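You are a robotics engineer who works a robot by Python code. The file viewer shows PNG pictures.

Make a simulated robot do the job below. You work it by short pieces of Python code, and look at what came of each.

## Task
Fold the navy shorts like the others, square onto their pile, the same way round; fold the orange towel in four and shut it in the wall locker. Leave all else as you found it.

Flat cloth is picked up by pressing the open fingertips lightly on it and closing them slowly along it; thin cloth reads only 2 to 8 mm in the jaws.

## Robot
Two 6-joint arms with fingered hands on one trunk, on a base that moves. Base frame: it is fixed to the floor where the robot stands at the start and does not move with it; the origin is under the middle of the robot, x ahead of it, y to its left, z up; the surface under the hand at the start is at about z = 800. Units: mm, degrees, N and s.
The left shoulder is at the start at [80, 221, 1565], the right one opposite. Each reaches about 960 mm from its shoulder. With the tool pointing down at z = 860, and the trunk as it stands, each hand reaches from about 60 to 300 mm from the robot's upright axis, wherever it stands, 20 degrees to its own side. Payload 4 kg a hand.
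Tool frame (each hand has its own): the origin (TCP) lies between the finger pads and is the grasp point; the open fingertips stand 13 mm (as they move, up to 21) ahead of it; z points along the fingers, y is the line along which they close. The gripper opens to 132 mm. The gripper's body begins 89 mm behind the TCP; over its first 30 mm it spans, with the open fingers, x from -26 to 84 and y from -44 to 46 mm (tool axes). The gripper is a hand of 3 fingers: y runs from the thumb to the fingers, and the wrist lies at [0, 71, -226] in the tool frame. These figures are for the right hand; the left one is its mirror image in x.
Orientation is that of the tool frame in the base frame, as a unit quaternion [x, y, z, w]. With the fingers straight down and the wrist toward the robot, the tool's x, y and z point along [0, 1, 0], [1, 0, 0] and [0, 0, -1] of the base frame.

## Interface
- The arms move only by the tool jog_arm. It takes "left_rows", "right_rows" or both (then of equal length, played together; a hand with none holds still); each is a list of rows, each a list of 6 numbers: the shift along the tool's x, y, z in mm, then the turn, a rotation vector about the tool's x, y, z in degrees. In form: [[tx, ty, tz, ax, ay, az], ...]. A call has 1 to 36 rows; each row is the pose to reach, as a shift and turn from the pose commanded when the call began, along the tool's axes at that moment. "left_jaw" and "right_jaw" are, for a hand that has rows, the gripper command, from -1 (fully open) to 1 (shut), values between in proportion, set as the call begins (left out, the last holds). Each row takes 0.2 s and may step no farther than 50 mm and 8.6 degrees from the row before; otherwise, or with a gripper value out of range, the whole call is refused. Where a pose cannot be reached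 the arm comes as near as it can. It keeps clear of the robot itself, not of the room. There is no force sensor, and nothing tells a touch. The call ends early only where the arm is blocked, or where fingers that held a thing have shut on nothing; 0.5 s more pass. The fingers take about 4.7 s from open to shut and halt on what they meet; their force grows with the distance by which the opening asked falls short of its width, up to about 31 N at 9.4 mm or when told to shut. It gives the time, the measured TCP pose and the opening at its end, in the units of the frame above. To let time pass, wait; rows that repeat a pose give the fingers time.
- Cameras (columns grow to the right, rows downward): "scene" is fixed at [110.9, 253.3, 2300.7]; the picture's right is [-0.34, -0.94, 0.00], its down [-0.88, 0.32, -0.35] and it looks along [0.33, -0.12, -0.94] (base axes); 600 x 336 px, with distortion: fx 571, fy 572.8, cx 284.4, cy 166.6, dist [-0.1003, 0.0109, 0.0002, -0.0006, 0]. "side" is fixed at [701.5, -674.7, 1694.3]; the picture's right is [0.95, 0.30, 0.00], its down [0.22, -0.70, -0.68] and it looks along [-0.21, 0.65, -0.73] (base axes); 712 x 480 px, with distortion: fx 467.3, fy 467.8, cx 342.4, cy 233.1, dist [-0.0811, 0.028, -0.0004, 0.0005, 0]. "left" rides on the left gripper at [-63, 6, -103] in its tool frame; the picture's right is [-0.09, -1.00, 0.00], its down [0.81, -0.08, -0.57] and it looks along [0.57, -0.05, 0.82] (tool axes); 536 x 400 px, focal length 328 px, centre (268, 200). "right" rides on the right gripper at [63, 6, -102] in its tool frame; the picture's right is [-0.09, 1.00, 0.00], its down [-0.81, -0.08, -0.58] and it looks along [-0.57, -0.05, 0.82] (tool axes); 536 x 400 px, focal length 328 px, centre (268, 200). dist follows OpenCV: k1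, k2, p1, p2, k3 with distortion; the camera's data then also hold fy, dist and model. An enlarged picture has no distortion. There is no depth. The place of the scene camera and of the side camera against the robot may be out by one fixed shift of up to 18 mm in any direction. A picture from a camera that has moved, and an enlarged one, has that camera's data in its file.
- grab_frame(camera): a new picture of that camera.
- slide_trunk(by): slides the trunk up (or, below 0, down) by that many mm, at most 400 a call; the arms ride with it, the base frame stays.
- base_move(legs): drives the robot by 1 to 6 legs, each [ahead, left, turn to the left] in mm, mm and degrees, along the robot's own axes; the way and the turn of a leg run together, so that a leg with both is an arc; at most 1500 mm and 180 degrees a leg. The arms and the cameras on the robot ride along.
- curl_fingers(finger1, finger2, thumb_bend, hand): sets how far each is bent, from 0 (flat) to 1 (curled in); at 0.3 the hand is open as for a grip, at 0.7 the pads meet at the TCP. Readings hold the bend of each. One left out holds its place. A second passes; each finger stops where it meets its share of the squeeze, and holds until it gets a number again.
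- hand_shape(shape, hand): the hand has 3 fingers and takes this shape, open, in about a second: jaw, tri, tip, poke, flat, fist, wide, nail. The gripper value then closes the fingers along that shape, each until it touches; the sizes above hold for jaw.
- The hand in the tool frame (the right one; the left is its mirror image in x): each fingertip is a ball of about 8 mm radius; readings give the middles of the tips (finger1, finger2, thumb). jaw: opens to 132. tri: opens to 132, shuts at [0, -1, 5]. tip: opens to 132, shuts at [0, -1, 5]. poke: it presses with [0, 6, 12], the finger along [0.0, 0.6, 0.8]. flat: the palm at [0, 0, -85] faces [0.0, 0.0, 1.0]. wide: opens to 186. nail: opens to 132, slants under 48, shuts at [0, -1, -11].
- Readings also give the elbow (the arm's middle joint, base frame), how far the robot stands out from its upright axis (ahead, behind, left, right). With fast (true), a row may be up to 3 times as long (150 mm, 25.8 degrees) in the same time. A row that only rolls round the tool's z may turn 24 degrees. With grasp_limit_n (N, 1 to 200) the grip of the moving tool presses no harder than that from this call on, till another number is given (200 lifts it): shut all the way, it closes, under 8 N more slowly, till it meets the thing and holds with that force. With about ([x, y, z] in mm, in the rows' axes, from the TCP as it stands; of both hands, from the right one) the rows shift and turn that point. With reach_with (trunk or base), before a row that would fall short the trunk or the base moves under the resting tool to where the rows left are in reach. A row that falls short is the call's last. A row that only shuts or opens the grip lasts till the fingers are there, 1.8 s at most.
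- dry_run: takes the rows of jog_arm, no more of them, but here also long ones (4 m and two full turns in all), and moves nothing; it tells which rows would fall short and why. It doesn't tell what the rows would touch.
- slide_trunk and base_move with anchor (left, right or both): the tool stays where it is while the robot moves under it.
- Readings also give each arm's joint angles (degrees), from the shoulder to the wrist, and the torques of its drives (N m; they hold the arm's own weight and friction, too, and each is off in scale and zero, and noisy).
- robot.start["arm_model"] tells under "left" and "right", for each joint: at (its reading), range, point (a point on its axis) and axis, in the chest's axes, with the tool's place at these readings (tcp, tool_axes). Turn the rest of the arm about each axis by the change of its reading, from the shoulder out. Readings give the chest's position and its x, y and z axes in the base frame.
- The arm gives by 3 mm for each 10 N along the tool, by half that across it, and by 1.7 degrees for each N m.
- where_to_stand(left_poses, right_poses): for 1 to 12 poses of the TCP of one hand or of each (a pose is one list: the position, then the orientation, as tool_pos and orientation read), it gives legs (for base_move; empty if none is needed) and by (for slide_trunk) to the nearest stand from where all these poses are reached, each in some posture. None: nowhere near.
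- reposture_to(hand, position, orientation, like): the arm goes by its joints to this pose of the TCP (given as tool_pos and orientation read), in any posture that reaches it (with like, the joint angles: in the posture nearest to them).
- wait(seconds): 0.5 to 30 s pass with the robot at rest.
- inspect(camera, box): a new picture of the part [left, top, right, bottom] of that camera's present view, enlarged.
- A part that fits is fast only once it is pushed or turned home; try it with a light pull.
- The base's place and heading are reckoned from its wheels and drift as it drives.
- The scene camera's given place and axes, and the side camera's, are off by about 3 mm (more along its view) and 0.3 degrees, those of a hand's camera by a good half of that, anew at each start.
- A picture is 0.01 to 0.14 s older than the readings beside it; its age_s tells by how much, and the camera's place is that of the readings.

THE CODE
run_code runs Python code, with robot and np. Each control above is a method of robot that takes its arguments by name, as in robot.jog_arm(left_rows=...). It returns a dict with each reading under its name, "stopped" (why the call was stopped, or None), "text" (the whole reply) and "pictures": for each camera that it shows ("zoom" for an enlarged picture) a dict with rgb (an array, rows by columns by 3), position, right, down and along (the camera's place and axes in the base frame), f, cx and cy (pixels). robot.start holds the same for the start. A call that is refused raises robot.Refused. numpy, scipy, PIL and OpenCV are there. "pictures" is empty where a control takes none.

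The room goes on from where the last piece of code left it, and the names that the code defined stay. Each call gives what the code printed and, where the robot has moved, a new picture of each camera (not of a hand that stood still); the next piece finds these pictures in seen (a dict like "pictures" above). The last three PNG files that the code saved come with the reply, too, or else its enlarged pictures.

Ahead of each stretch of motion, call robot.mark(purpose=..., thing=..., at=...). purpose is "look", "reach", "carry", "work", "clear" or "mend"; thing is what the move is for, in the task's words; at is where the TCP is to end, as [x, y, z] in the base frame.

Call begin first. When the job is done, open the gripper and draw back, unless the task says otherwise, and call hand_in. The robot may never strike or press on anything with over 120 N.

Request:
begin()

```text
The code runs in /workdir/runs/start0.
time_s: 0.0
left_tool_pos: [564.1, 69.1, 897.9]
left_orientation: [0.707, 0.707, 0.0, -0.001]
left_gripper_width: 131.9
left_shape: jaw
left_bend: [0.3, 0.3, 0.3]
left_fingertips: [[-12.2, 74.1, 5.0], [12.1, 73.7, 5.6], [0.0, -75.0, 3.9]]
left_joint angles: [-15.3, 45.6, 0.0, 14.3, 9.8, -98.7, 13.4]
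left_joint torques: [0.19, 21.89, -1.73, 5.29, 0.23, -0.23, 0.1]
left_elbow: [364.0, 143.0, 1330.0]
right_tool_pos: [534.7, -421.7, 931.9]
right_orientation: [0.707, 0.707, 0.001, 0.0]
right_gripper_width: 131.9
right_shape: jaw
right_bend: [0.3, 0.3, 0.3]
right_fingertips: [[11.9, 73.9, 5.3], [-12.3, 73.9, 5.0], [-0.4, -75.1, 4.2]]
right_joint angles: [21.0, 32.1, 0.0, 46.1, -14.6, -115.3, -22.8]
right_joint torques: [0.89, 18.96, -0.55, 5.17, -0.18, -0.5, -0.28]
right_elbow: [296.0, -304.0, 1267.0]
trunk travel left (down, up): [-817.0, 23.0]
robot x, y, heading: [1.1, 2.9, 0.1]
stands out: [700.0, 290.0, 310.0, 470.0]
chest position: [5.2, -1.5, 1564.6]
chest axes: [[1.0, 0.0, -0.0033], [0.0, 1.0, 0.001], [0.0033, -0.001, 1.0]]
at 0 s; pictures: scene, right, left, side
```

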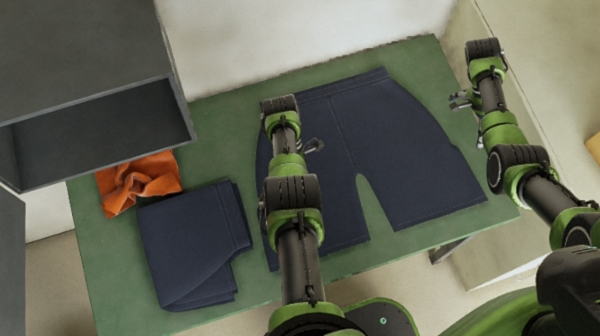

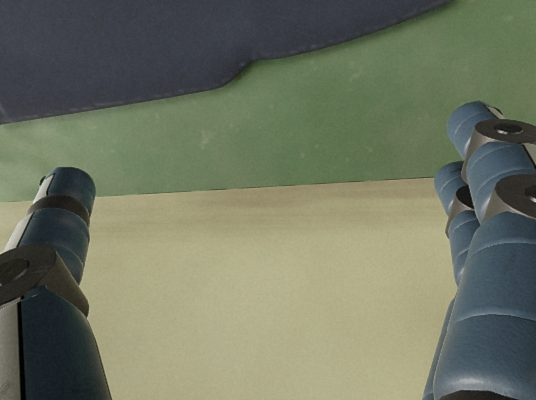

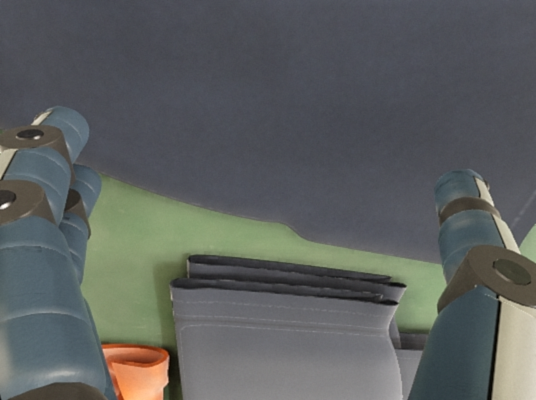

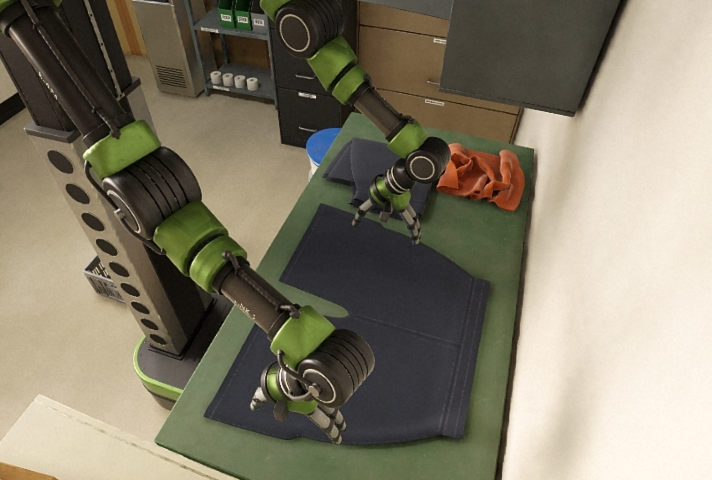

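```python
import numpy as np, cv2, json
from PIL import Image
print({k:(v if k not in('pictures','text') else None) for k,v in robot.start.items()})
for k,p in robot.start['pictures'].items():
    print(k,{a:(b if a!='rgb' else b.shape) for a,b in p.items()})
def zoom(cam,box,name=None):
    r=robot.inspect(camera=cam,box=box)
    p=r['pictures']['zoom']
    print({a:(b if a!='rgb' else b.shape) for a,b in p.items()})
    if name: Image.fromarray(p['rgb']).save(name)
    return p
z1=zoom('scene',[80,130,300,330],'z1.png')
z2=zoom('side',[310,110,550,260],'z2.png')
z3=zoom('scene',[0,0,300,300],'z3.png')
```

```text
{'stopped': None, 'text': None, 'time_s': 0.0, 'left_tool_pos': [564.1, 69.1, 897.9], 'left_orientation': [0.707, 0.707, 0.0, -0.001], 'left_gripper_width': 131.9, 'left_shape': 'jaw', 'left_bend': [0.3, 0.3, 0.3], 'left_fingertips': [[-12.2, 74.1, 5.0], [12.1, 73.7, 5.6], [0.0, -75.0, 3.9]], 'left_joint angles': [-15.3, 45.6, 0.0, 14.3, 9.8, -98.7, 13.4], 'left_joint torques': [0.19, 21.89, -1.73, 5.29, 0.23, -0.23, 0.1], 'left_elbow': [364.0, 143.0, 1330.0], 'right_tool_pos': [534.7, -421.7, 931.9], 'right_orientation': [0.707, 0.707, 0.001, 0.0], 'right_gripper_width': 131.9, 'right_shape': 'jaw', 'right_bend': [0.3, 0.3, 0.3], 'right_fingertips': [[11.9, 73.9, 5.3], [-12.3, 73.9, 5.0], [-0.4, -75.1, 4.2]], 'right_joint angles': [21.0, 32.1, 0.0, 46.1, -14.6, -115.3, -22.8], 'right_joint torques': [0.89, 18.96, -0.55, 5.17, -0.18, -0.5, -0.28], 'right_elbow': [296.0, -304.0, 1267.0], 'trunk travel left (down, up)': [-817.0, 23.0], 'robot x, y, heading': [1.1, 2.9, 0.1], 'stands out': [700.0, 290.0, 310.0, 470.0], 'chest position': [5.2, -1.5, 1564.6], 'chest axes': [[1.0, 0.0, -0.0033], [0.0, 1.0, 0.001], [0.0033, -0.001, 1.0]], 'pictures': None, 'arm_model':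 {'left': {'at': [-15.31, 45.63, 0.0, 14.32, 9.84, -98.72, 13.38], 'range': [[-107.0, 107.0], [-66.0, 124.0], [0.0, 0.0], [2.0, 147.0], [-164.0, 164.0], [-115.0, 115.0], [-172.0, 172.0]], 'point': [[74.4, 222.5, 103.8], [74.8, 222.4, 0.2], [152.6, 201.1, -78.2], [359.7, 144.4, -233.9], [433.1, 124.3, -321.3], [627.6, 71.0, -437.0], [582.9, 71.0, -490.8]], 'axis': [[-0.0033, 0.001, 1.0], [-0.264, -0.9645, 0.0001], [0.0, 0.0, 0.0], [-0.264, -0.9645, 0.0001], [-0.8366, 0.2291, 0.4976], [-0.1781, -0.9728, 0.1483], [0.6389, 0.0003, 0.7693]], 'slides': [False, False, False, False, False, False, False], 'tcp': [558.1, 70.9, -662.9], 'tool_axes': [[0.0, 1.0, -0.0005], [1.0, 0.0, 0.005], [0.005, -0.0005, -1.0]]}, 'right': {'at': [20.99, 32.09, 0.0, 46.12, -14.64, -115.32, -22.78], 'range': [[-107.0, 107.0], [-66.0, 124.0], [0.0, 0.0], [2.0, 147.0], [-164.0, 164.0], [-115.0, 115.0], [-172.0, 172.0]], 'point': [[74.4, -219.2, 104.2], [74.8, -219.3, 0.6], [130.9, -240.8, -94.5], [291.8, -302.5, -296.1], [384.7, -338.1, -355.3], [597.5, -419.7, -402.0], [552.9, -419.7, -456.0]], 'axis': [[0.0033, -0.001, -1.0], [-0.3582, -0.9336, -0.0003], [0.0, 0.0, 0.0], [-0.3582, -0.9336, -0.0003], [0.9146, -0.3509, -0.2009], [-0.2992, -0.9216, 0.2473], [-0.637, -0.0001, -0.7709]], 'slides': [False, False, False, False, False, False, False], 'tcp': [528.5, -419.8, -628.2], 'tool_axes': [[0.0008, 1.0, -0.0008], [1.0, -0.0008, 0.0076], [0.0076, -0.0008, -1.0]]}}}
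scene {'position': array([ 110.9,  253.3, 2300.7]), 'right': array([-0.3359, -0.9419,  0.    ]), 'down': array([-0.8832,  0.315 , -0.3473]), 'along': array([ 0.3272, -0.1167, -0.9377]), 'f': 571.0, 'cx': 284.4, 'cy': 166.6, 'fy': 572.8, 'dist': array([-0.1003,  0.0109,  0.0002, -0.0006,  0.    ]), 'model': 'radial', 'age_s': 0.068, 'rgb': (336, 600, 3)}
right {'position': array([ 540.9, -358.7, 1034.2]), 'right': array([ 0.9957, -0.0928,  0.    ]), 'down': array([-0.076 , -0.8153,  0.574 ]), 'along': array([-0.0533, -0.5715, -0.8189]), 'f': 327.6, 'cx': 268.0, 'cy': 200.0, 'age_s': 0.038, 'rgb': (400, 536, 3)}
left {'position': array([ 570. ,    5.9, 1000.8]), 'right': array([-0.9956, -0.0934,  0.0024]), 'down': array([-0.0749,  0.8137,  0.5765]), 'along': array([-0.0558,  0.5738, -0.8171]), 'f': 327.6, 'cx': 268.0, 'cy': 200.0, 'age_s': 0.043, 'rgb': (400, 536, 3)}
side {'position': array([ 701.5, -674.7, 1694.3]), 'right': array([0.9529, 0.3033, 0.    ]), 'down': array([ 0.2219, -0.6971, -0.6817]), 'along': array([-0.2068,  0.6496, -0.7316]), 'f': 467.3, 'cx': 342.4, 'cy': 233.1, 'fy': 467.8, 'dist': array([-0.0811,  0.028 , -0.0004,  0.0005,  0.    ]), 'model': 'radial', 'age_s': 0.085, 'rgb': (480, 712, 3)}
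{'position': array([ 110.9,  253.3, 2300.7]), 'right': array([-0.3359, -0.9419,  0.    ]), 'down': array([-0.8832,  0.315 , -0.3473]), 'along': array([ 0.3272, -0.1167, -0.9377]), 'f': 932.3, 'cx': 457.3, 'cy': 60.3, 'age_s': 0.068, 'rgb': (332, 600, 3)}
{'position': array([ 701.5, -674.7, 1694.3]), 'right': array([0.9529, 0.3033, 0.    ]), 'down': array([ 0.2219, -0.6971, -0.6817]), 'along': array([-0.2068,  0.6496, -0.7316]), 'f': 1361.5, 'cx': 95.0, 'cy': 383.2, 'age_s': 0.085, 'rgb': (481, 712, 3)}
{'position': array([ 110.9,  253.3, 2300.7]), 'right': array([-0.3359, -0.9419,  0.    ]), 'down': array([-0.8832,  0.315 , -0.3473]), 'along': array([ 0.3272, -0.1167, -0.9377]), 'f': 613.3, 'cx': 356.4, 'cy': 184.6, 'age_s': 0.068, 'rgb': (332, 600, 3)}
at 0 s; pictures: z1.png, z2.png, z3.png
```

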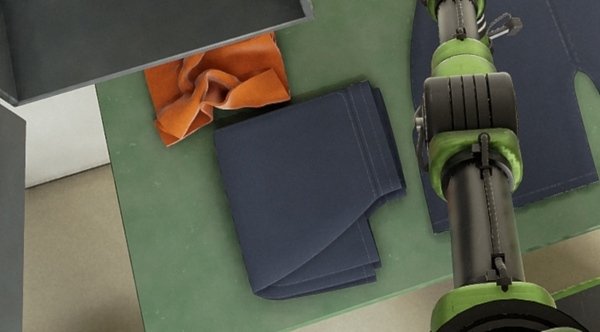

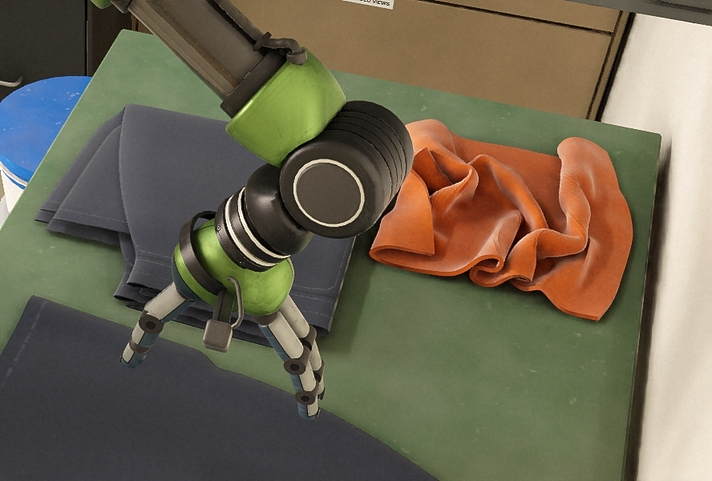

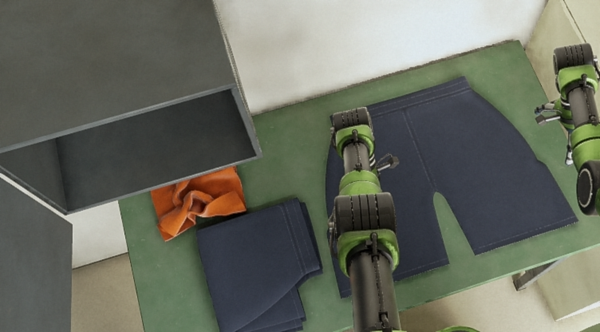

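```python
from scipy.spatial.transform import Rotation as Rot, Slerp
def proj(p,P):
    P=np.asarray(P,float); d=P-p['position']
    x=d@p['right']; y=d@p['down']; z=d@p['along']
    x=x/z; y=y/z
    if 'dist' in p:
        k1,k2,p1,p2,k3=p['dist']; r2=x*x+y*y
        s=1+k1*r2+k2*r2**2+k3*r2**3
        x,y=x*s+2*p1*x*y+p2*(r2+2*x*x), y*s+p1*(r2+2*y*y)+2*p2*x*y
    return np.stack([p['f']*x+p['cx'],p.get('fy',p['f'])*y+p['cy']],-1)
def ray(p,uv):
    u,v=uv
    if 'dist' in p:
        K=np.array([[p['f'],0,p['cx']],[0,p.get('fy',p['f']),p['cy']],[0,0,1]])
        x,y=cv2.undistortPoints(np.array([[[u,v]]],float),K,np.array(p['dist'],float))[0,0]
    else: x=(u-p['cx'])/p['f']; y=(v-p['cy'])/p['f']
    d=x*p['right']+y*p['down']+p['along']
    return d/np.linalg.norm(d)
def onz(p,uv,z):
    d=ray(p,uv); return p['position']+d*(z-p['position'][2])/d[2]
def onplane(p,uv,ax,val):
    d=ray(p,uv); return p['position']+d*(val-p['position'][ax])/d[ax]
def tri(*obs):
    A=np.zeros((3,3));b=np.zeros(3)
    for p,uv in obs:
        d=ray(p,uv);M=np.eye(3)-np.outer(d,d);A+=M;b+=M@p['position']
    X=np.linalg.solve(A,b)
    return X.round(1),[round(float(np.linalg.norm(np.cross(X-p['position'],ray(p,uv)))),1) for p,uv in obs]
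def ortho(ps,z,xr=(250,900),yr=(-500,750),s=1.0,grid=50,name=None,gain=1.0,pts=None):
    # picture: up=+x, left=+y
    if isinstance(ps,dict): ps=[ps]
    xs=np.arange(xr[1],xr[0],-1/s); ys=np.arange(yr[1],yr[0],-1/s)
    Y,X=np.meshgrid(ys,xs); P=np.stack([X,Y,np.full_like(X,z)],-1)
    out=np.zeros(X.shape+(3,),np.uint8)
    for p in ps:
        uv=proj(p,P).astype(np.float32)
        im=cv2.remap(p['rgb'],uv[...,0],uv[...,1],cv2.INTER_CUBIC)
        h,w=p['rgb'].shape[:2]
        m=(uv[...,0]>=1)&(uv[...,0]<w-2)&(uv[...,1]>=1)&(uv[...,1]<h-2)&((P-p['position'])@p['along']>0)
        out[m]=im[m]
    if gain!=1: out=(255*(out/255.)**(1/gain)).astype(np.uint8)
    out=np.ascontiguousarray(out)
    if grid:
        ov=out.copy()
        for x in range(int(np.ceil(xr[0]/grid))*grid,int(xr[1])+1,grid):
            r=int(round((xr[1]-x)*s)); cv2.line(ov,(0,r),(out.shape[1],r),(255,255,0),1)
        for y in range(int(np.ceil(yr[0]/grid))*grid,int(yr[1])+1,grid):
            c=int(round((yr[1]-y)*s)); cv2.line(ov,(c,0),(c,out.shape[0]),(255,255,0),1)
        out=cv2.addWeighted(ov,0.25,out,0.75,0)
        for x in range(int(np.ceil(xr[0]/grid))*grid,int(xr[1])+1,grid):
            r=int(round((xr[1]-x)*s)); cv2.putText(out,str(x),(2,r-2),0,0.4,(255,255,0),1)
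        for y in range(int(np.ceil(yr[0]/grid))*grid,int(yr[1])+1,grid):
            c=int(round((yr[1]-y)*s)); cv2.putText(out,str(y),(c+2,12),0,0.4,(255,255,0),1)
    if pts is not None:
        for q in pts: cv2.circle(out,(int(round((yr[1]-q[1])*s)),int(round((xr[1]-q[0])*s))),3,(255,0,0),-1)
    if name: Image.fromarray(out).save(name)
    return out
def zoom(cam,box,name=None):
    p=robot.inspect(camera=cam,box=[int(round(b)) for b in box])['pictures']['zoom']
    if name: Image.fromarray(p['rgb']).save(name)
    return p
def tiles(cam,box,nx,ny):
    out=[]
    w=(box[2]-box[0])/nx; h=(box[3]-box[1])/ny
    W,H=(600,336) if cam=='scene' else (712,480)
    for i in range(nx):
        for j in range(ny):
            out.append(zoom(cam,[max(0,box[0]+i*w-4),max(0,box[1]+j*h-4),min(W,box[0]+(i+1)*w+4),min(H,box[1]+(j+1)*h+4)]))
    return out
S0=robot.start['pictures']
ts=tiles('scene',[40,20,560,336],3,3); td=tiles('side',[140,90,560,480],3,4)
ortho([S0['scene']]+ts,800,name='o1.png',gain=1.4);ortho([S0['side']]+td,800,name='o2.png',gain=1.4)
```

```text
at 0 s; pictures: o1.png, o2.png
```

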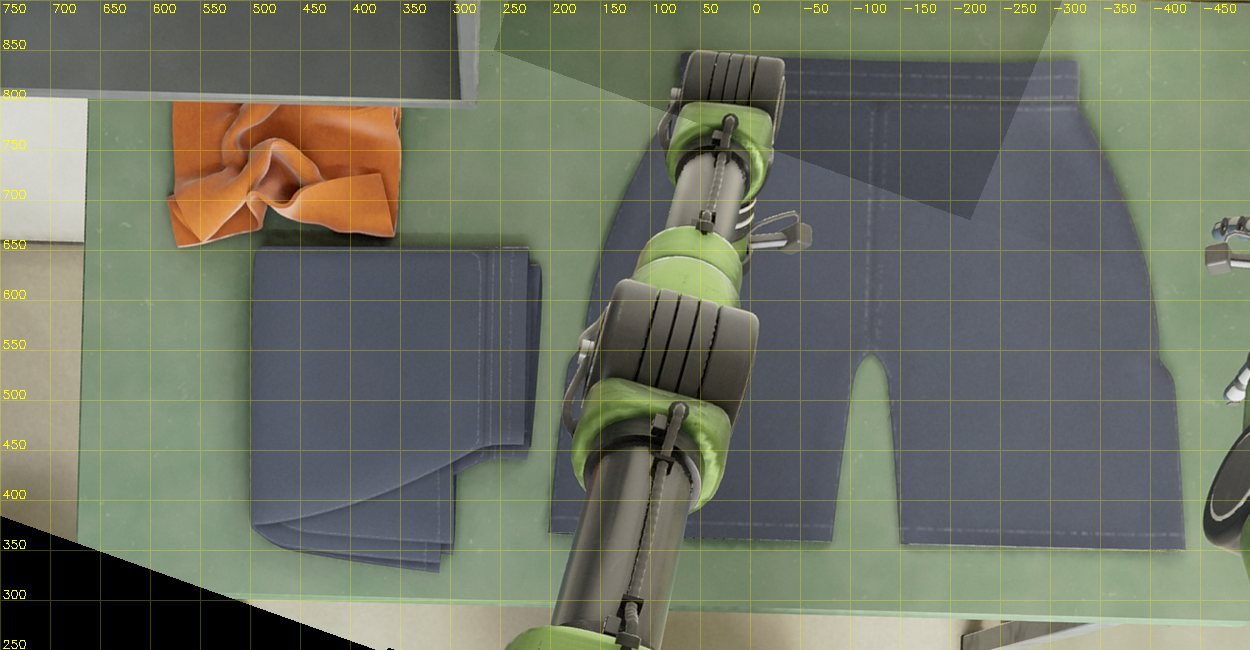

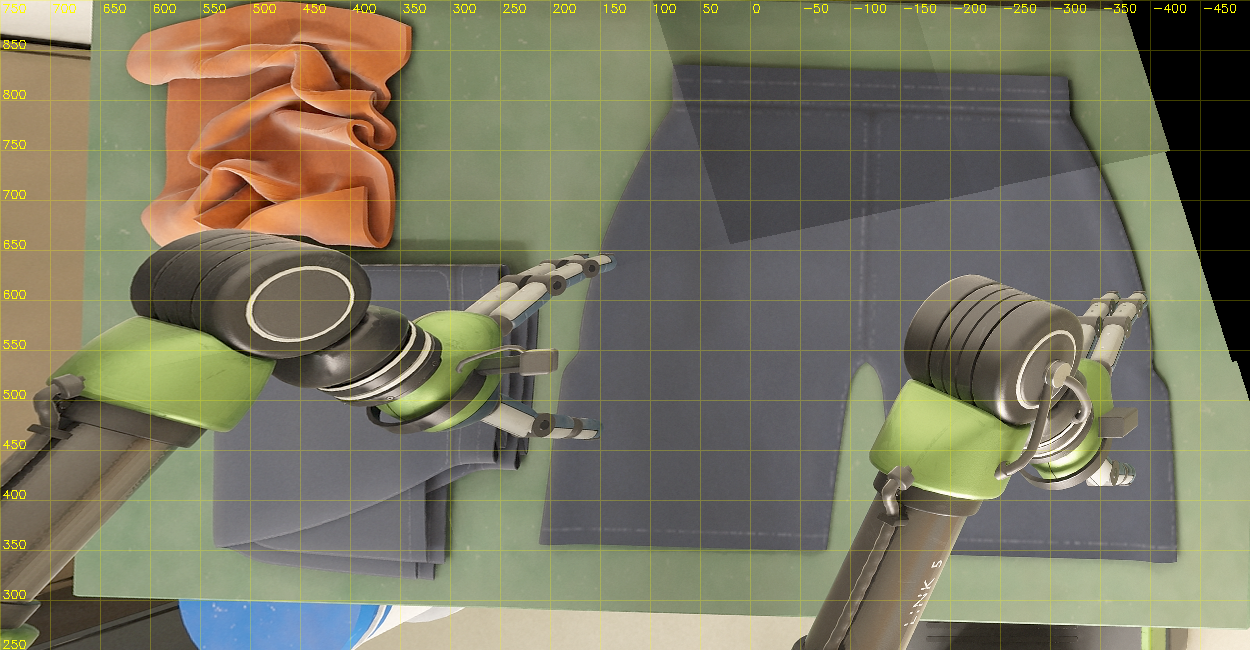

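```python
a=zoom('left',[150,230,450,400],'z1.png')
b=zoom('side',[380,0,660,170],'z2.png')
c=zoom('scene',[0,100,200,336],'z3.png')
```

```text
at 0 s; pictures: z1.png, z2.png, z3.png
```

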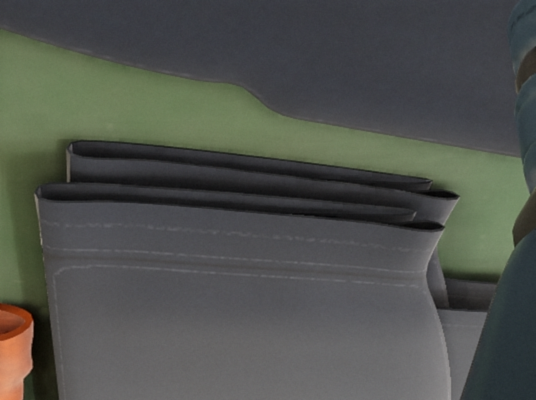

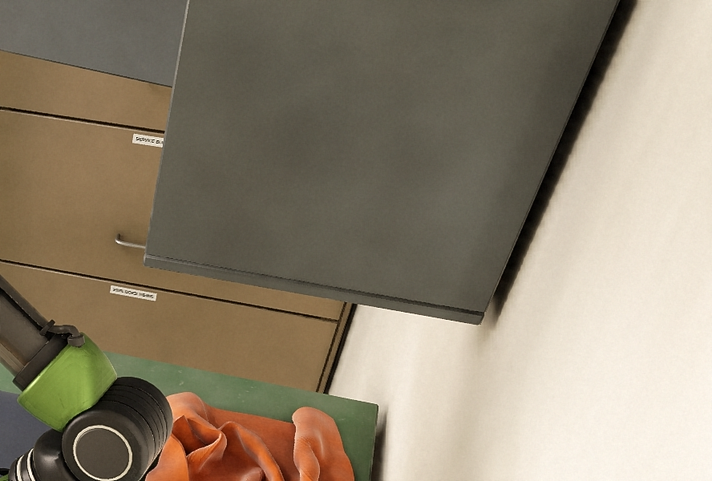

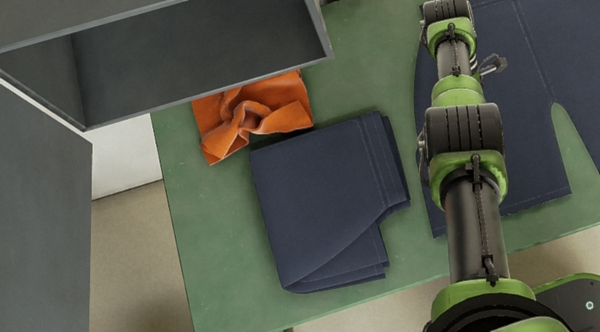

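```python
sc=S0['scene'];sd=S0['side']
print('locker front bottom right',tri((c,(333,58)),(b,(144,265))))
X,_=tri((c,(333,58)),(b,(144,265)))
print('back bottom right', onplane(b,(481,324),2,X[2]))
print('front bottom left',onz(c,(83,133),X[2]))
print('front top right',onplane(sc,(174,73),0,X[0]))
print('door bottom hinge',onz(c,(92,143),X[2]),onz(c,(89,331),X[2]))
for nm,u1,u2 in [('wb right',(386,66),(463,438)),('hem rr',(488,199),(204,417)),('hem lr',(371,239),(280,282)),('hem ll',(270,272),(320,204)),('table near right',(520,217),(155,442))]:
    print(nm,tri((sc,u1),(sd,u2)))
big=cv2.resize(sd['rgb'],None,fx=2,fy=2,interpolation=cv2.INTER_CUBIC);Image.fromarray(big).save('z1.png')
big=cv2.resize(sc['rgb'],None,fx=2.4,fy=2.4,interpolation=cv2.INTER_CUBIC);Image.fromarray(big).save('z2.png')
d=zoom('side',[330,0,510,120],'z3.png')
```

```text
locker front bottom right (array([ 625.6,  270.3, 1162.4]), [2.2, 2.2])
back bottom right [ 910.76747715  259.5019493  1162.4       ]
front bottom left [ 636.83350878  666.11951229 1162.4       ]
front top right [ 625.6         267.39250684 1457.92401304]
door bottom hinge [ 616.3681633   656.10463858 1162.4       ] [ 345.01806162  710.56420128 1162.4       ]
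wb right (array([ 823.3, -322.5,  822.6]), [1.4, 1.4])
hem rr (array([ 349.3, -429.7,  815.8]), [2.9, 2.9])
hem lr (array([359.1, -82.2, 807.6]), [1.3, 1.3])
hem ll (array([363.5, 199.3, 809.5]), [4.9, 4.9])
table near right (array([ 275.6, -498.9,  798.6]), [1.2, 1.2])
at 0 s; pictures: z1.png, z2.png, z3.png
```

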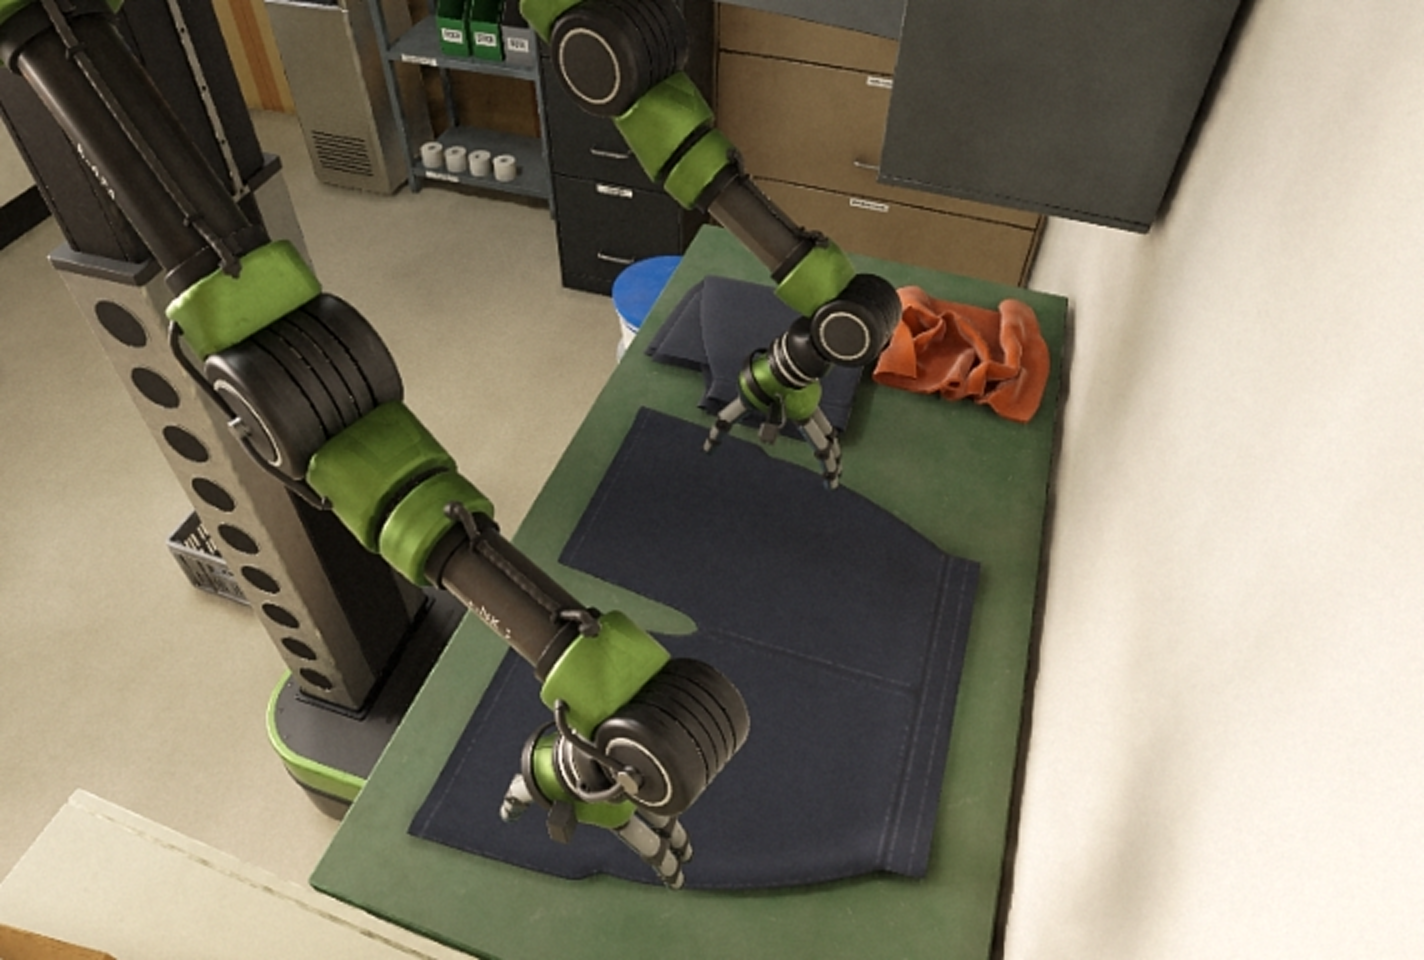

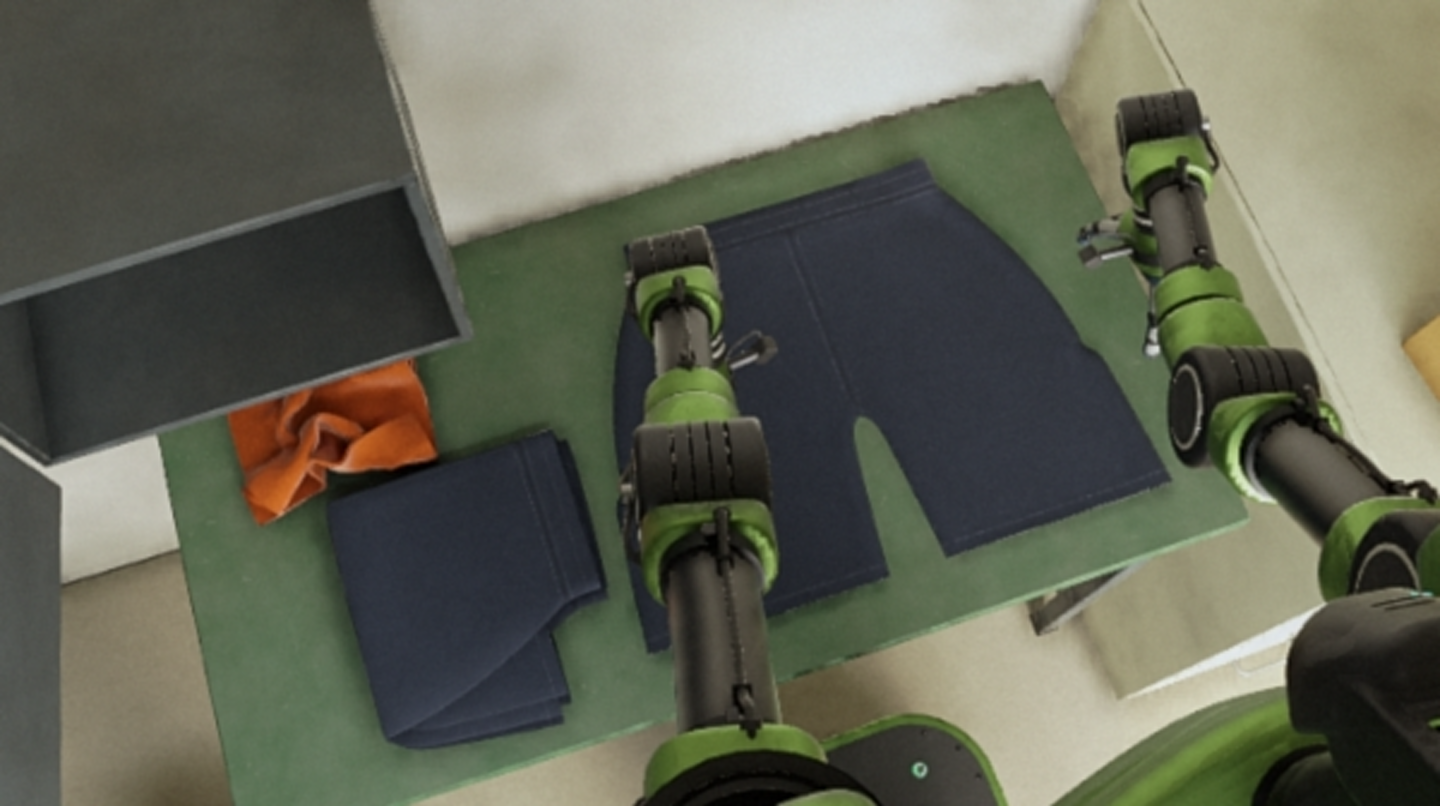

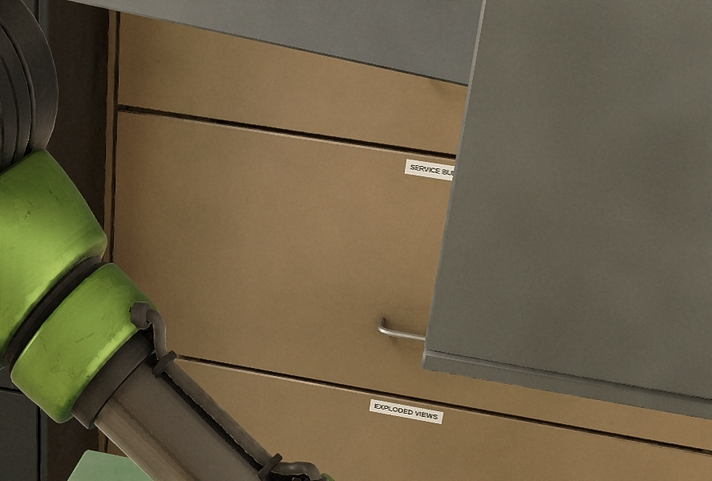

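```python
cur=dict(robot.start)
def pose(h,r=None):
    r=r or cur
    return np.array(r[h+'_tool_pos'],float),Rot.from_quat(r[h+'_orientation'])
def tips(h,r=None):
    r=r or cur
    p,R=pose(h,r); return p+R.apply(np.array(r[h+'_fingertips']))
def over(p,pts,name,rad=8):
    im=np.ascontiguousarray(p['rgb'].copy())
    for q in pts:
        uv=proj(p,q); rr=rad*p['f']/((np.array(q)-p['position'])@p['along'])
        cv2.circle(im,(int(round(uv[0])),int(round(uv[1]))),int(round(rr)),(255,0,0),1)
        print(np.round(q,1),uv.round(1))
    Image.fromarray(im).save(name)
e=zoom('side',[330,180,450,260]);over(e,tips('left'),'z1.png')
f=zoom('side',[235,375,355,455]);over(f,tips('right'),'z2.png')
g=zoom('scene',[420,85,520,160]);over(g,tips('right'),'z3.png')
```

```text
[638.2  56.9 892.8] [488.3 375.6]
[637.8  81.2 892.2] [499.7 332.6]
[489.1  69.1 894.1] [130.8 268.2]
[ 608.6 -409.8  926.7] [605.5 313.1]
[ 608.6 -434.   927. ] [578.1 398.3]
[ 459.6 -422.1  927.6] [102.1 193.9]
[ 608.6 -409.8  926.7] [223.3  82.7]
[ 608.6 -434.   927. ] [258.9  70.7]
[ 459.6 -422.1  927.6] [350.6 287.1]
at 0 s; pictures: z1.png, z2.png, z3.png
```

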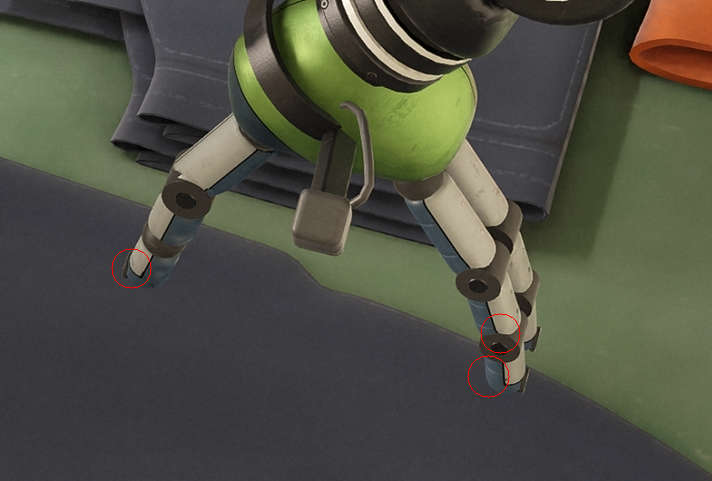

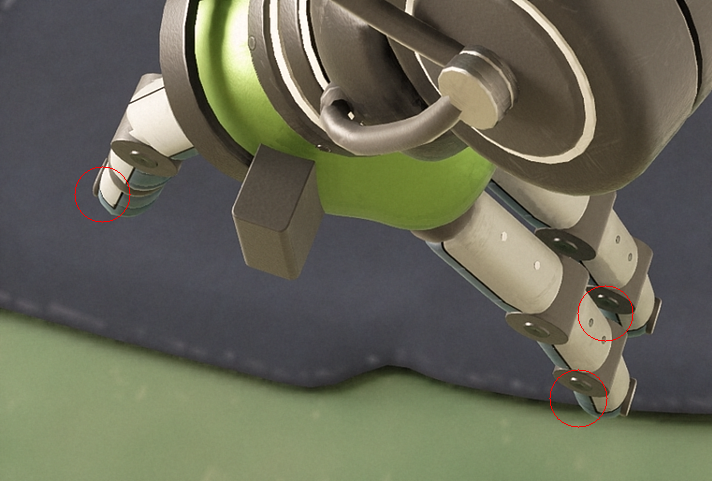

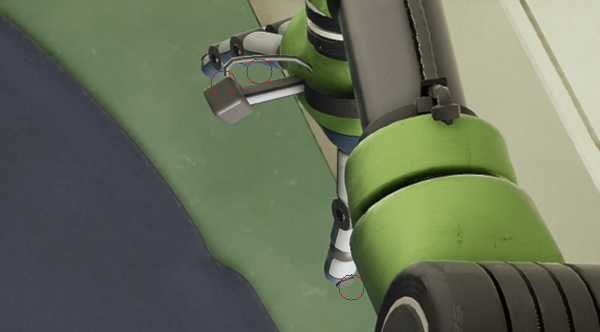

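```python
from scipy.optimize import least_squares
rz=zoom('right',[180,20,340,130],'z1.png')
pz=zoom('scene',[190,165,290,265],'z2.png')
pz2=zoom('scene',[130,240,270,320],'z3.png')
tl,tr=tips('left'),tips('right')
for nm in ('left','right'):
    print(nm,proj(S0[nm],tips(nm)))
```

```text
left [[ 57.96016935 125.45713889]
 [ 76.82137919 183.63989529]
 [458.44934828 189.71088631]]
right [[476.07956182 127.3811385 ]
 [459.59620548 186.35308912]
 [ 75.68362781 191.47113107]]
at 0 s; pictures: z1.png, z2.png, z3.png
```

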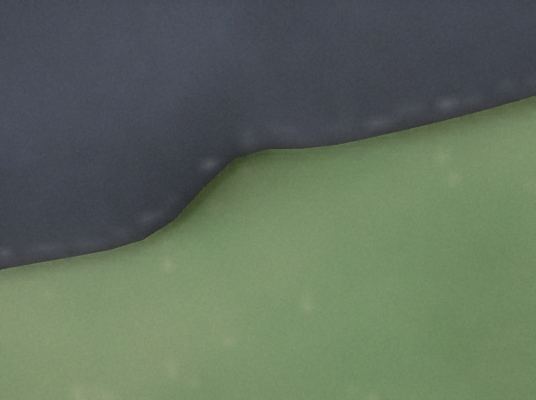

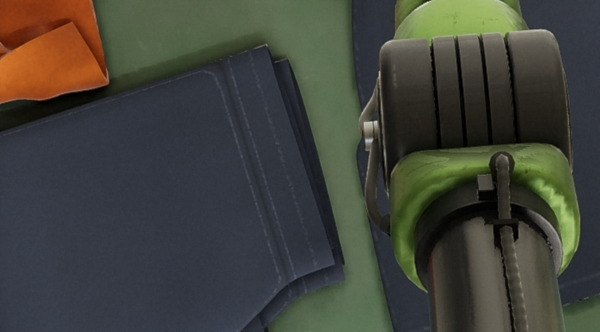

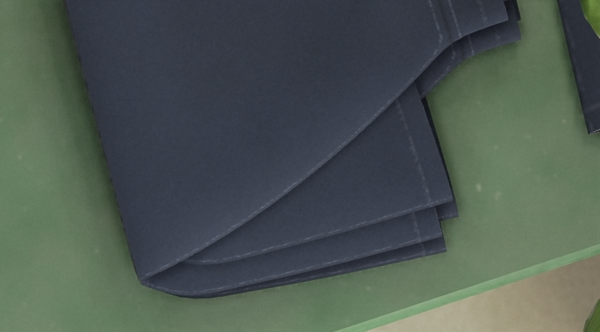

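```python
def shifted(p,s):
    q=dict(p);q['position']=p['position']+s;return q
known=[('d',e,(146,271),tl[2]),('d',e,(506,375),tl[0]),('d',f,(124,194),tr[2]),('d',f,(603,395),tr[1]),('s',g,(213,68),tr[0]),('s',g,(338,272),tr[2])]
feat={'rnotch':[('h',rz,(245,153)),('d',f,(393,366)),('s',g,(213,258))],
'rnotch2':[('h',rz,(160,231)),('d',f,(318,388)),('s',g,(243,279))],
'lnotch':[('h',a,(275,112)),('d',e,(322,286))],
'pile top near':[('h',a,(444,227)),('d',e,(138,116)),('s',pz,(334,263))],
'pile low near':[('h',a,(459,195)),('d',e,(110,142)),('s',pz,(344,279))],
'pile top far':[('h',a,(36,195)),('s',pz,(267,44))]}
def res(x):
    sh={'s':x[:3],'d':x[3:6],'h':np.zeros(3)};r=[]
    def rr(k,p,uv,X):
        return list(np.cross(X-p['position']-sh[k],ray(p,uv)))
    for k,p,uv,X in known:r+=rr(k,p,uv,X)
    for i,(n,ob) in enumerate(feat.items()):
        for k,p,uv in ob:r+=rr(k,p,uv,x[6+3*i:9+3*i])
    r+=list((x[:3]-x[3:6])*0.2)
    return np.array(r)
x0=np.r_[np.zeros(6),np.concatenate([tri(*[(p,uv) for k,p,uv in ob])[0] for ob in feat.values()])]
so=least_squares(res,x0);print(so.x[:6].round(1),np.abs(so.fun).max(),so.fun.std())
for i,n in enumerate(feat):print(n,so.x[6+3*i:9+3*i].round(1))
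```

```text
[-12.2  -1.7  -0.3  -6.7  -2.8   3.6] 6.508828431001575 1.5073936803775745
rnotch [ 526.8 -406.7  807.4]
rnotch2 [ 507.  -419.9  805.9]
lnotch [555.3  74.9 912.7]
pile top near [438.4 226.  826.1]
pile low near [426.7 222.  809.7]
pile top far [629.8 220.  825.6]
at 0 s; pictures: none, as the robot has not moved
```

```python
SH={'scene':np.array([-10.5,-2,0.5]),'side':np.array([-7.,-3,3])}
_zoom=zoom
def zoom(cam,box,name=None):
    p=_zoom(cam,box,name)
    return shifted(p,SH[cam]) if cam in SH else p
def frame(cam):
    p=robot.grab_frame(camera=cam)['pictures'][cam]
    return shifted(p,SH[cam]) if cam in SH else p
sc=frame('scene');sd=frame('side')
AM=robot.start['arm_model'];IDX=[0,1,3,4,5,6]
def rotm(ax,a):
    K=np.array([[0,-ax[2],ax[1]],[ax[2],0,-ax[0]],[-ax[1],ax[0],0]]);return np.eye(3)+np.sin(a)*K+(1-np.cos(a))*K@K
MOD={}
for h in AM:
    m=AM[h];ax=np.array(m['axis'])[IDX];ax/=np.linalg.norm(ax,axis=1)[:,None]
    MOD[h]=dict(q0=np.array(m['at'])[IDX],rng=np.array(m['range'])[IDX],pt=np.array(m['point'])[IDX],ax=ax,tcp=np.array(m['tcp']),R=Rot.from_matrix(np.array(m['tool_axes']).T).as_matrix())
def fk(h,q,ch):
    m=MOD[h];R=ch[1].copy();t=ch[0].copy();pts=[];axs=[]
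    for i in range(6):
        pts.append(R@m['pt'][i]+t);axs.append(R@m['ax'][i])
        Ri=rotm(m['ax'][i],np.radians(q[i]-m['q0'][i]));t=t+R@(m['pt'][i]-Ri@m['pt'][i]);R=R@Ri
    return R@m['tcp']+t,R@m['R'],np.array(pts),np.array(axs)
def chest(r=None):
    r=r or cur;return np.array(r['chest position'],float),Rot.from_matrix(np.array(r['chest axes']).T).as_matrix()
def stand(x,y,hd,z):
    R=Rot.from_euler('z',hd,degrees=True).as_matrix();return np.array([x,y,z])+R@np.array([4.,-4.,0]),R
def qnow(h,r=None):
    r=r or cur;return np.array(r[h+'_joint angles'])[IDX]
def ik(h,p,R,ch,q0,it=40):
    m=MOD[h];q=np.array(q0,float);Rm=R.as_matrix()
    for k in range(it):
        pp,RR,pts,axs=fk(h,q,ch)
        er=np.r_[p-pp,200*Rot.from_matrix(Rm@RR.T).as_rotvec()]
        if np.abs(er).max()<0.2:break
        J=np.vstack([np.cross(axs,pp-pts).T,200*axs.T])
        dq=np.degrees(J.T@np.linalg.solve(J@J.T+25*np.eye(6),er));mx=np.abs(dq).max()
        if mx>20:dq*=20/mx
        q=np.clip(q+dq,m['rng'][:,0],m['rng'][:,1])
    return q,float(np.linalg.norm(er))
for h in MOD:
    print(h,fk(h,qnow(h),chest())[0].round(1),[round(float(np.linalg.norm(MOD[h]['pt'][i+1]-MOD[h]['pt'][i]))) for i in range(5)])
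ts=tiles('scene',[120,50,510,330],3,3); td=tiles('side',[190,130,510,460],3,3)
ortho([sc]+ts,804,xr=(270,900),yr=(-500,520),s=1.4,name='o1.png',gain=1.4);ortho([sd]+td,804,xr=(270,900),yr=(-500,520),s=1.4,name='o2.png',gain=1.4)
print('cabinet top corner',tri((sc,(468,290)),(sd,(40,396))))
for z in (150,250,350): print('base front',z,onz(sc,(380,297),z).round(),onz(sd,(134,365),z).round())
print('col',[onplane(sd,uv,1,-80).round() for uv in [(180,357),(150,345),(78,138),(27,130)]])
```

```text
left [560.8  70.4 899.6] [104, 377, 116, 233, 70]
right [ 531.7 -420.6  934.2] [104, 377, 116, 233, 70]
cabinet top corner (array([  67.7, -399.6,  774.9]), [129.6, 129.6])
base front 150 [ 244. -179.  150.] [-268. -161.  150.]
base front 250 [ 237. -159.  250.] [-206. -194.  250.]
base front 350 [ 230. -139.  350.] [-144. -227.  350.]
col [array([-120.,  -80.,  156.]), array([-242.,  -80.,  175.]), array([ -86.,  -80., 1128.]), array([-233.,  -80., 1120.])]
at 0 s; pictures: o1.png, o2.png
```

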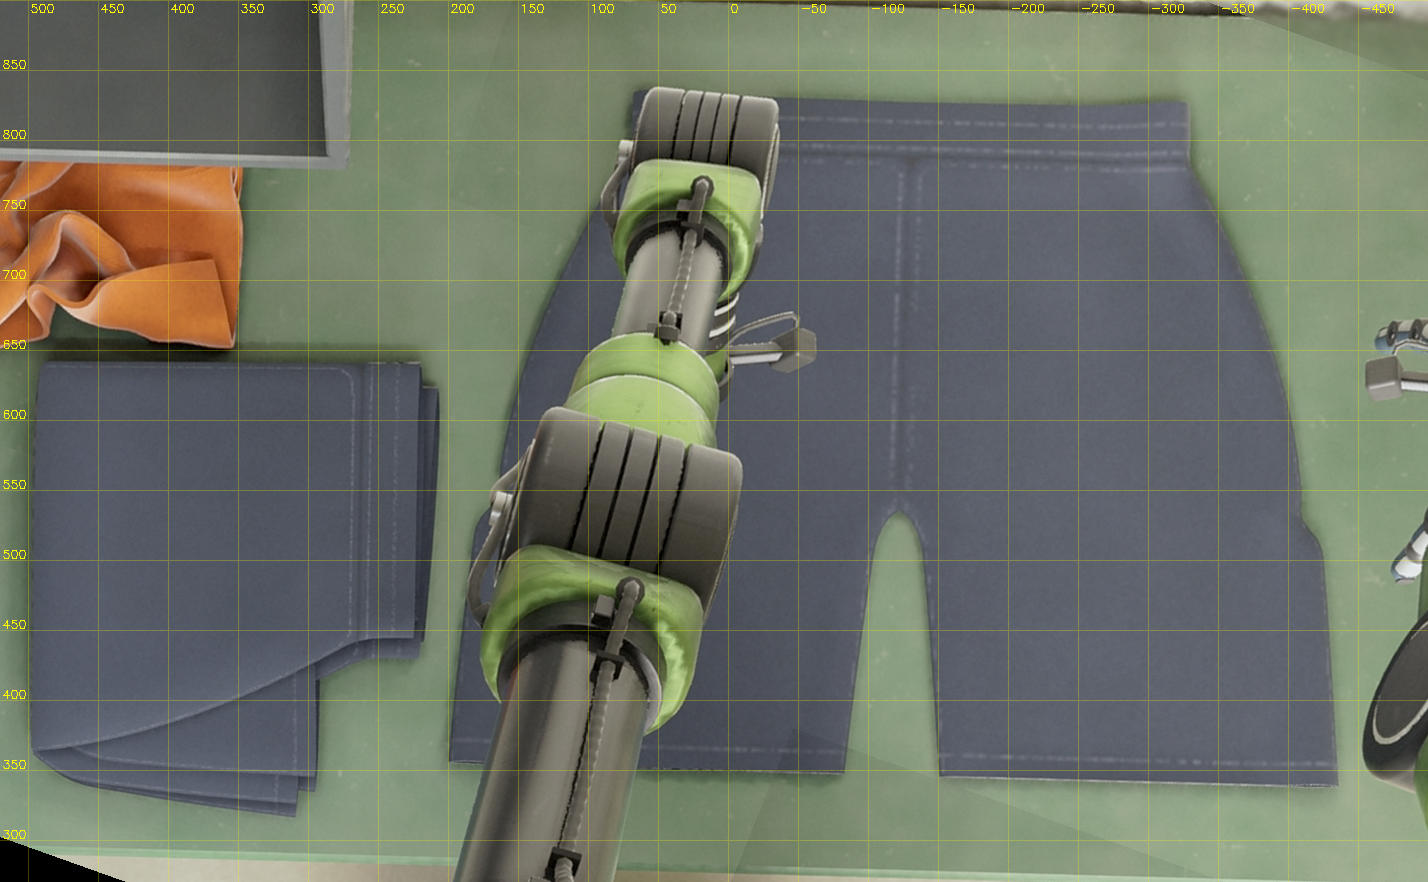

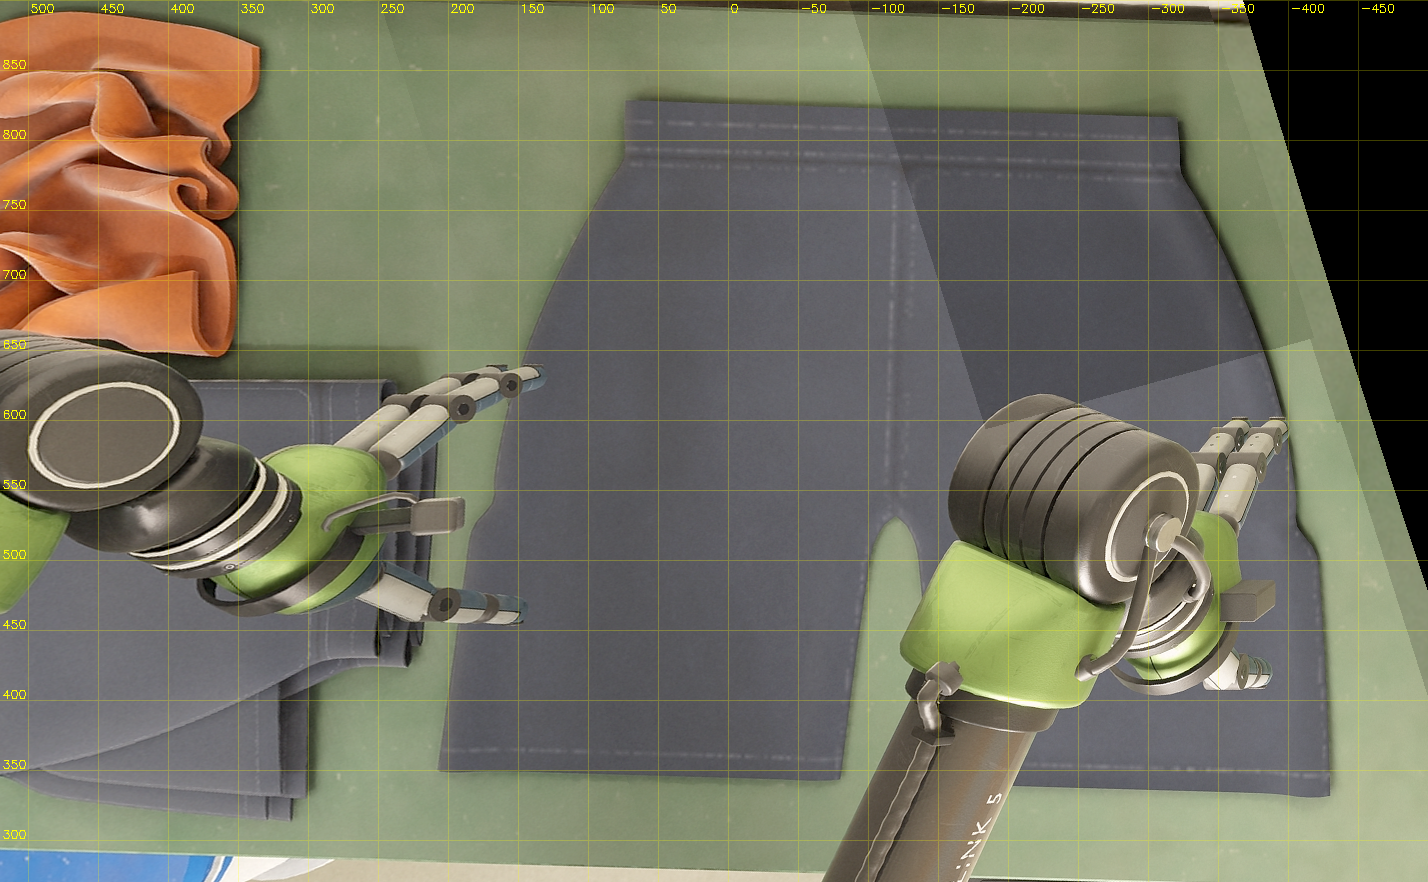

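```python
zz=zoom('scene',[340,200,600,336],'z1.png'); zy=zoom('side',[0,280,300,480],'z2.png')
def ori(yaw,tilt=0,lean=0):
    # yaw: azimuth of tool y (thumb->fingers); tilt>0: fingers point toward tool y; lean>0: fingers point toward tool x
    R0=Rot.from_matrix(np.array([[0,1,0],[1,0,0],[0,0,-1.]]).T)
    return Rot.from_euler('z',yaw,degrees=True)*R0*Rot.from_euler('x',-tilt,degrees=True)*Rot.from_euler('y',lean,degrees=True)
print(ori(0,30).apply([0,0,1]),ori(0,0,30).apply([0,0,1]))
def spheres(h,q,ch):
    p,R,pts,axs=fk(h,q,ch);S=[]
    def seg(a,b,r0,r1,n):
        for t in np.linspace(0,1,n):S.append(np.r_[a+(b-a)*t,r0+(r1-r0)*t])
    seg(pts[1],pts[2],70,55,6);S.append(np.r_[pts[2],80]);seg(pts[3],pts[4],55,40,5);S.append(np.r_[pts[4],62])
    seg(pts[5],p+R@[0,0,-120],48,48,3)
    S.append(np.r_[p+R@[(63 if h=='right' else -63),6,-105],24]);S.append(np.r_[p+R@[0,0,-60],42])
    return np.array(S)
def boxd(S,lo,hi):
    d=np.maximum(np.maximum(np.array(lo)-S[:,:3],S[:,:3]-np.array(hi)),0);return (np.linalg.norm(d,axis=1)-S[:,3]).min()
DOOR=[np.array([620.,658]),np.array([230.,738])]
def envd(S,locker=True):
    o={'wall':(897+0.024*S[:,1]-S[:,0]-S[:,3]).min(),'table':boxd(S[:-1],[280,-500,0],[900,672,800]),'cab':boxd(S,[60,-1100,0],[900,-520,830])}
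    if locker:o['locker']=boxd(S,[624,265,1158],[920,668,1462])
    a,b=DOOR;t=np.clip((S[:,:2]-a)@(b-a)/((b-a)@(b-a)),0,1);dxy=np.linalg.norm(S[:,:2]-(a+t[:,None]*(b-a)),axis=1)
    dz=np.maximum(np.maximum(1158-S[:,2],S[:,2]-1462),0);o['door']=(np.hypot(dxy,dz)-S[:,3]-10).min()
    k=min(o,key=o.get);return o[k],k
def selfd(A,B):
    return (np.linalg.norm(A[:,None,:3]-B[None,:,:3],axis=2)-A[:,None,3]-B[None,:,3]).min()
def seed(h,p,R,ch):
    best=None;d=ch[1].T@(p-ch[0])-MOD[h]['pt'][0];az=np.degrees(np.arctan2(d[1],d[0]))*(1 if h=='left' else -1)
    for q7 in (0,100,-100):
        q,er=ik(h,p,R,ch,[az,30,50,0,-70,q7])
        if best is None or er<best[1]-0.5:best=(q,er)
        if er<1:break
    return best
def check(paths,ch,q0=None,verbose=False,locker=True):
    # paths: {hand:[(p,R),...]}; returns ik error, joint margin, arm-arm, env
    n=len(next(iter(paths.values())));q={};E=0;JM=1e9;SD=1e9;ED=(1e9,'');Q=[]
    for i in range(n):
        c=ch[i] if isinstance(ch,list) else ch
        S={}
        for h in paths:
            p,R=paths[h][i]
            if i==0 and (q0 is None or h not in q0):q[h],er=seed(h,p,R,c)
            else:q[h],er=ik(h,p,R,c,q[h] if i else q0[h])
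            E=max(E,er)
            if er>3 and not verbose:return None
            JM=min(JM,(q[h]-MOD[h]['rng'][:,0]).min(),(MOD[h]['rng'][:,1]-q[h]).min())
            S[h]=spheres(h,q[h],c);ed=envd(S[h],locker)
            if ed[0]<ED[0]:ED=ed
            if verbose:print(i,h,np.round(p),q[h].round(),round(er,1),round(ed[0]),ed[1],end=' | ')
        if len(S)==2:
            s=selfd(S['left'],S['right']);SD=min(SD,s)
            if verbose:print('self',round(s),end='')
        if verbose:print()
        Q.append(dict(q))
    return dict(err=round(E,1),jm=round(JM),sd=round(SD),ed=(round(ED[0]),ED[1]),Q=Q)
def arc(S,E,H,yaw,t0,t1,n=5,l0=0,l1=0):
    S=np.array(S,float);E=np.array(E,float)
    return [((S+E)/2+(S-E)/2*np.cos(np.pi*t)+np.array([0,0,H*np.sin(np.pi*t)]),ori(yaw,t0+(t1-t0)*t,l0+(l1-l0)*t)) for t in np.linspace(0,1,n)]
import itertools,time
t0=time.time();out=[]
for far in ('right','left'):
  near='left' if far=='right' else 'right'
  for x,y,hd,z in itertools.product((0,120),(-200,-100,0,100),((20,40,60) if far=='right' else (-20,-40,-60)),(1400,1560)):
    for yf,yn in itertools.product((-90,90),(-90,90)):
        P={far:arc((800,-280,820),(808,35,825),140,yf,0,-40*np.sign(yf),3),near:arc((365,-385,820),(380,165,825),230,yn,0,-40*np.sign(yn),3)}
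        r=check(P,stand(x,y,hd,z))
        if r:out.append((min(r['sd'],r['ed'][0]*2,r['jm']*5),far,x,y,hd,z,yf,yn,r['jm'],r['sd'],r['ed']))
out.sort(reverse=True)
for o in out[:25]:print(o)
print(time.time()-t0)
```

```text
[ 0.5        0.        -0.8660254] [ 0.         0.5       -0.8660254]
(-6, 'right', 120, 0, 20, 1400, -90, 90, 0, -6, (3, 'wall'))
7.848168134689331
at 0 s; pictures: z1.png, z2.png
```

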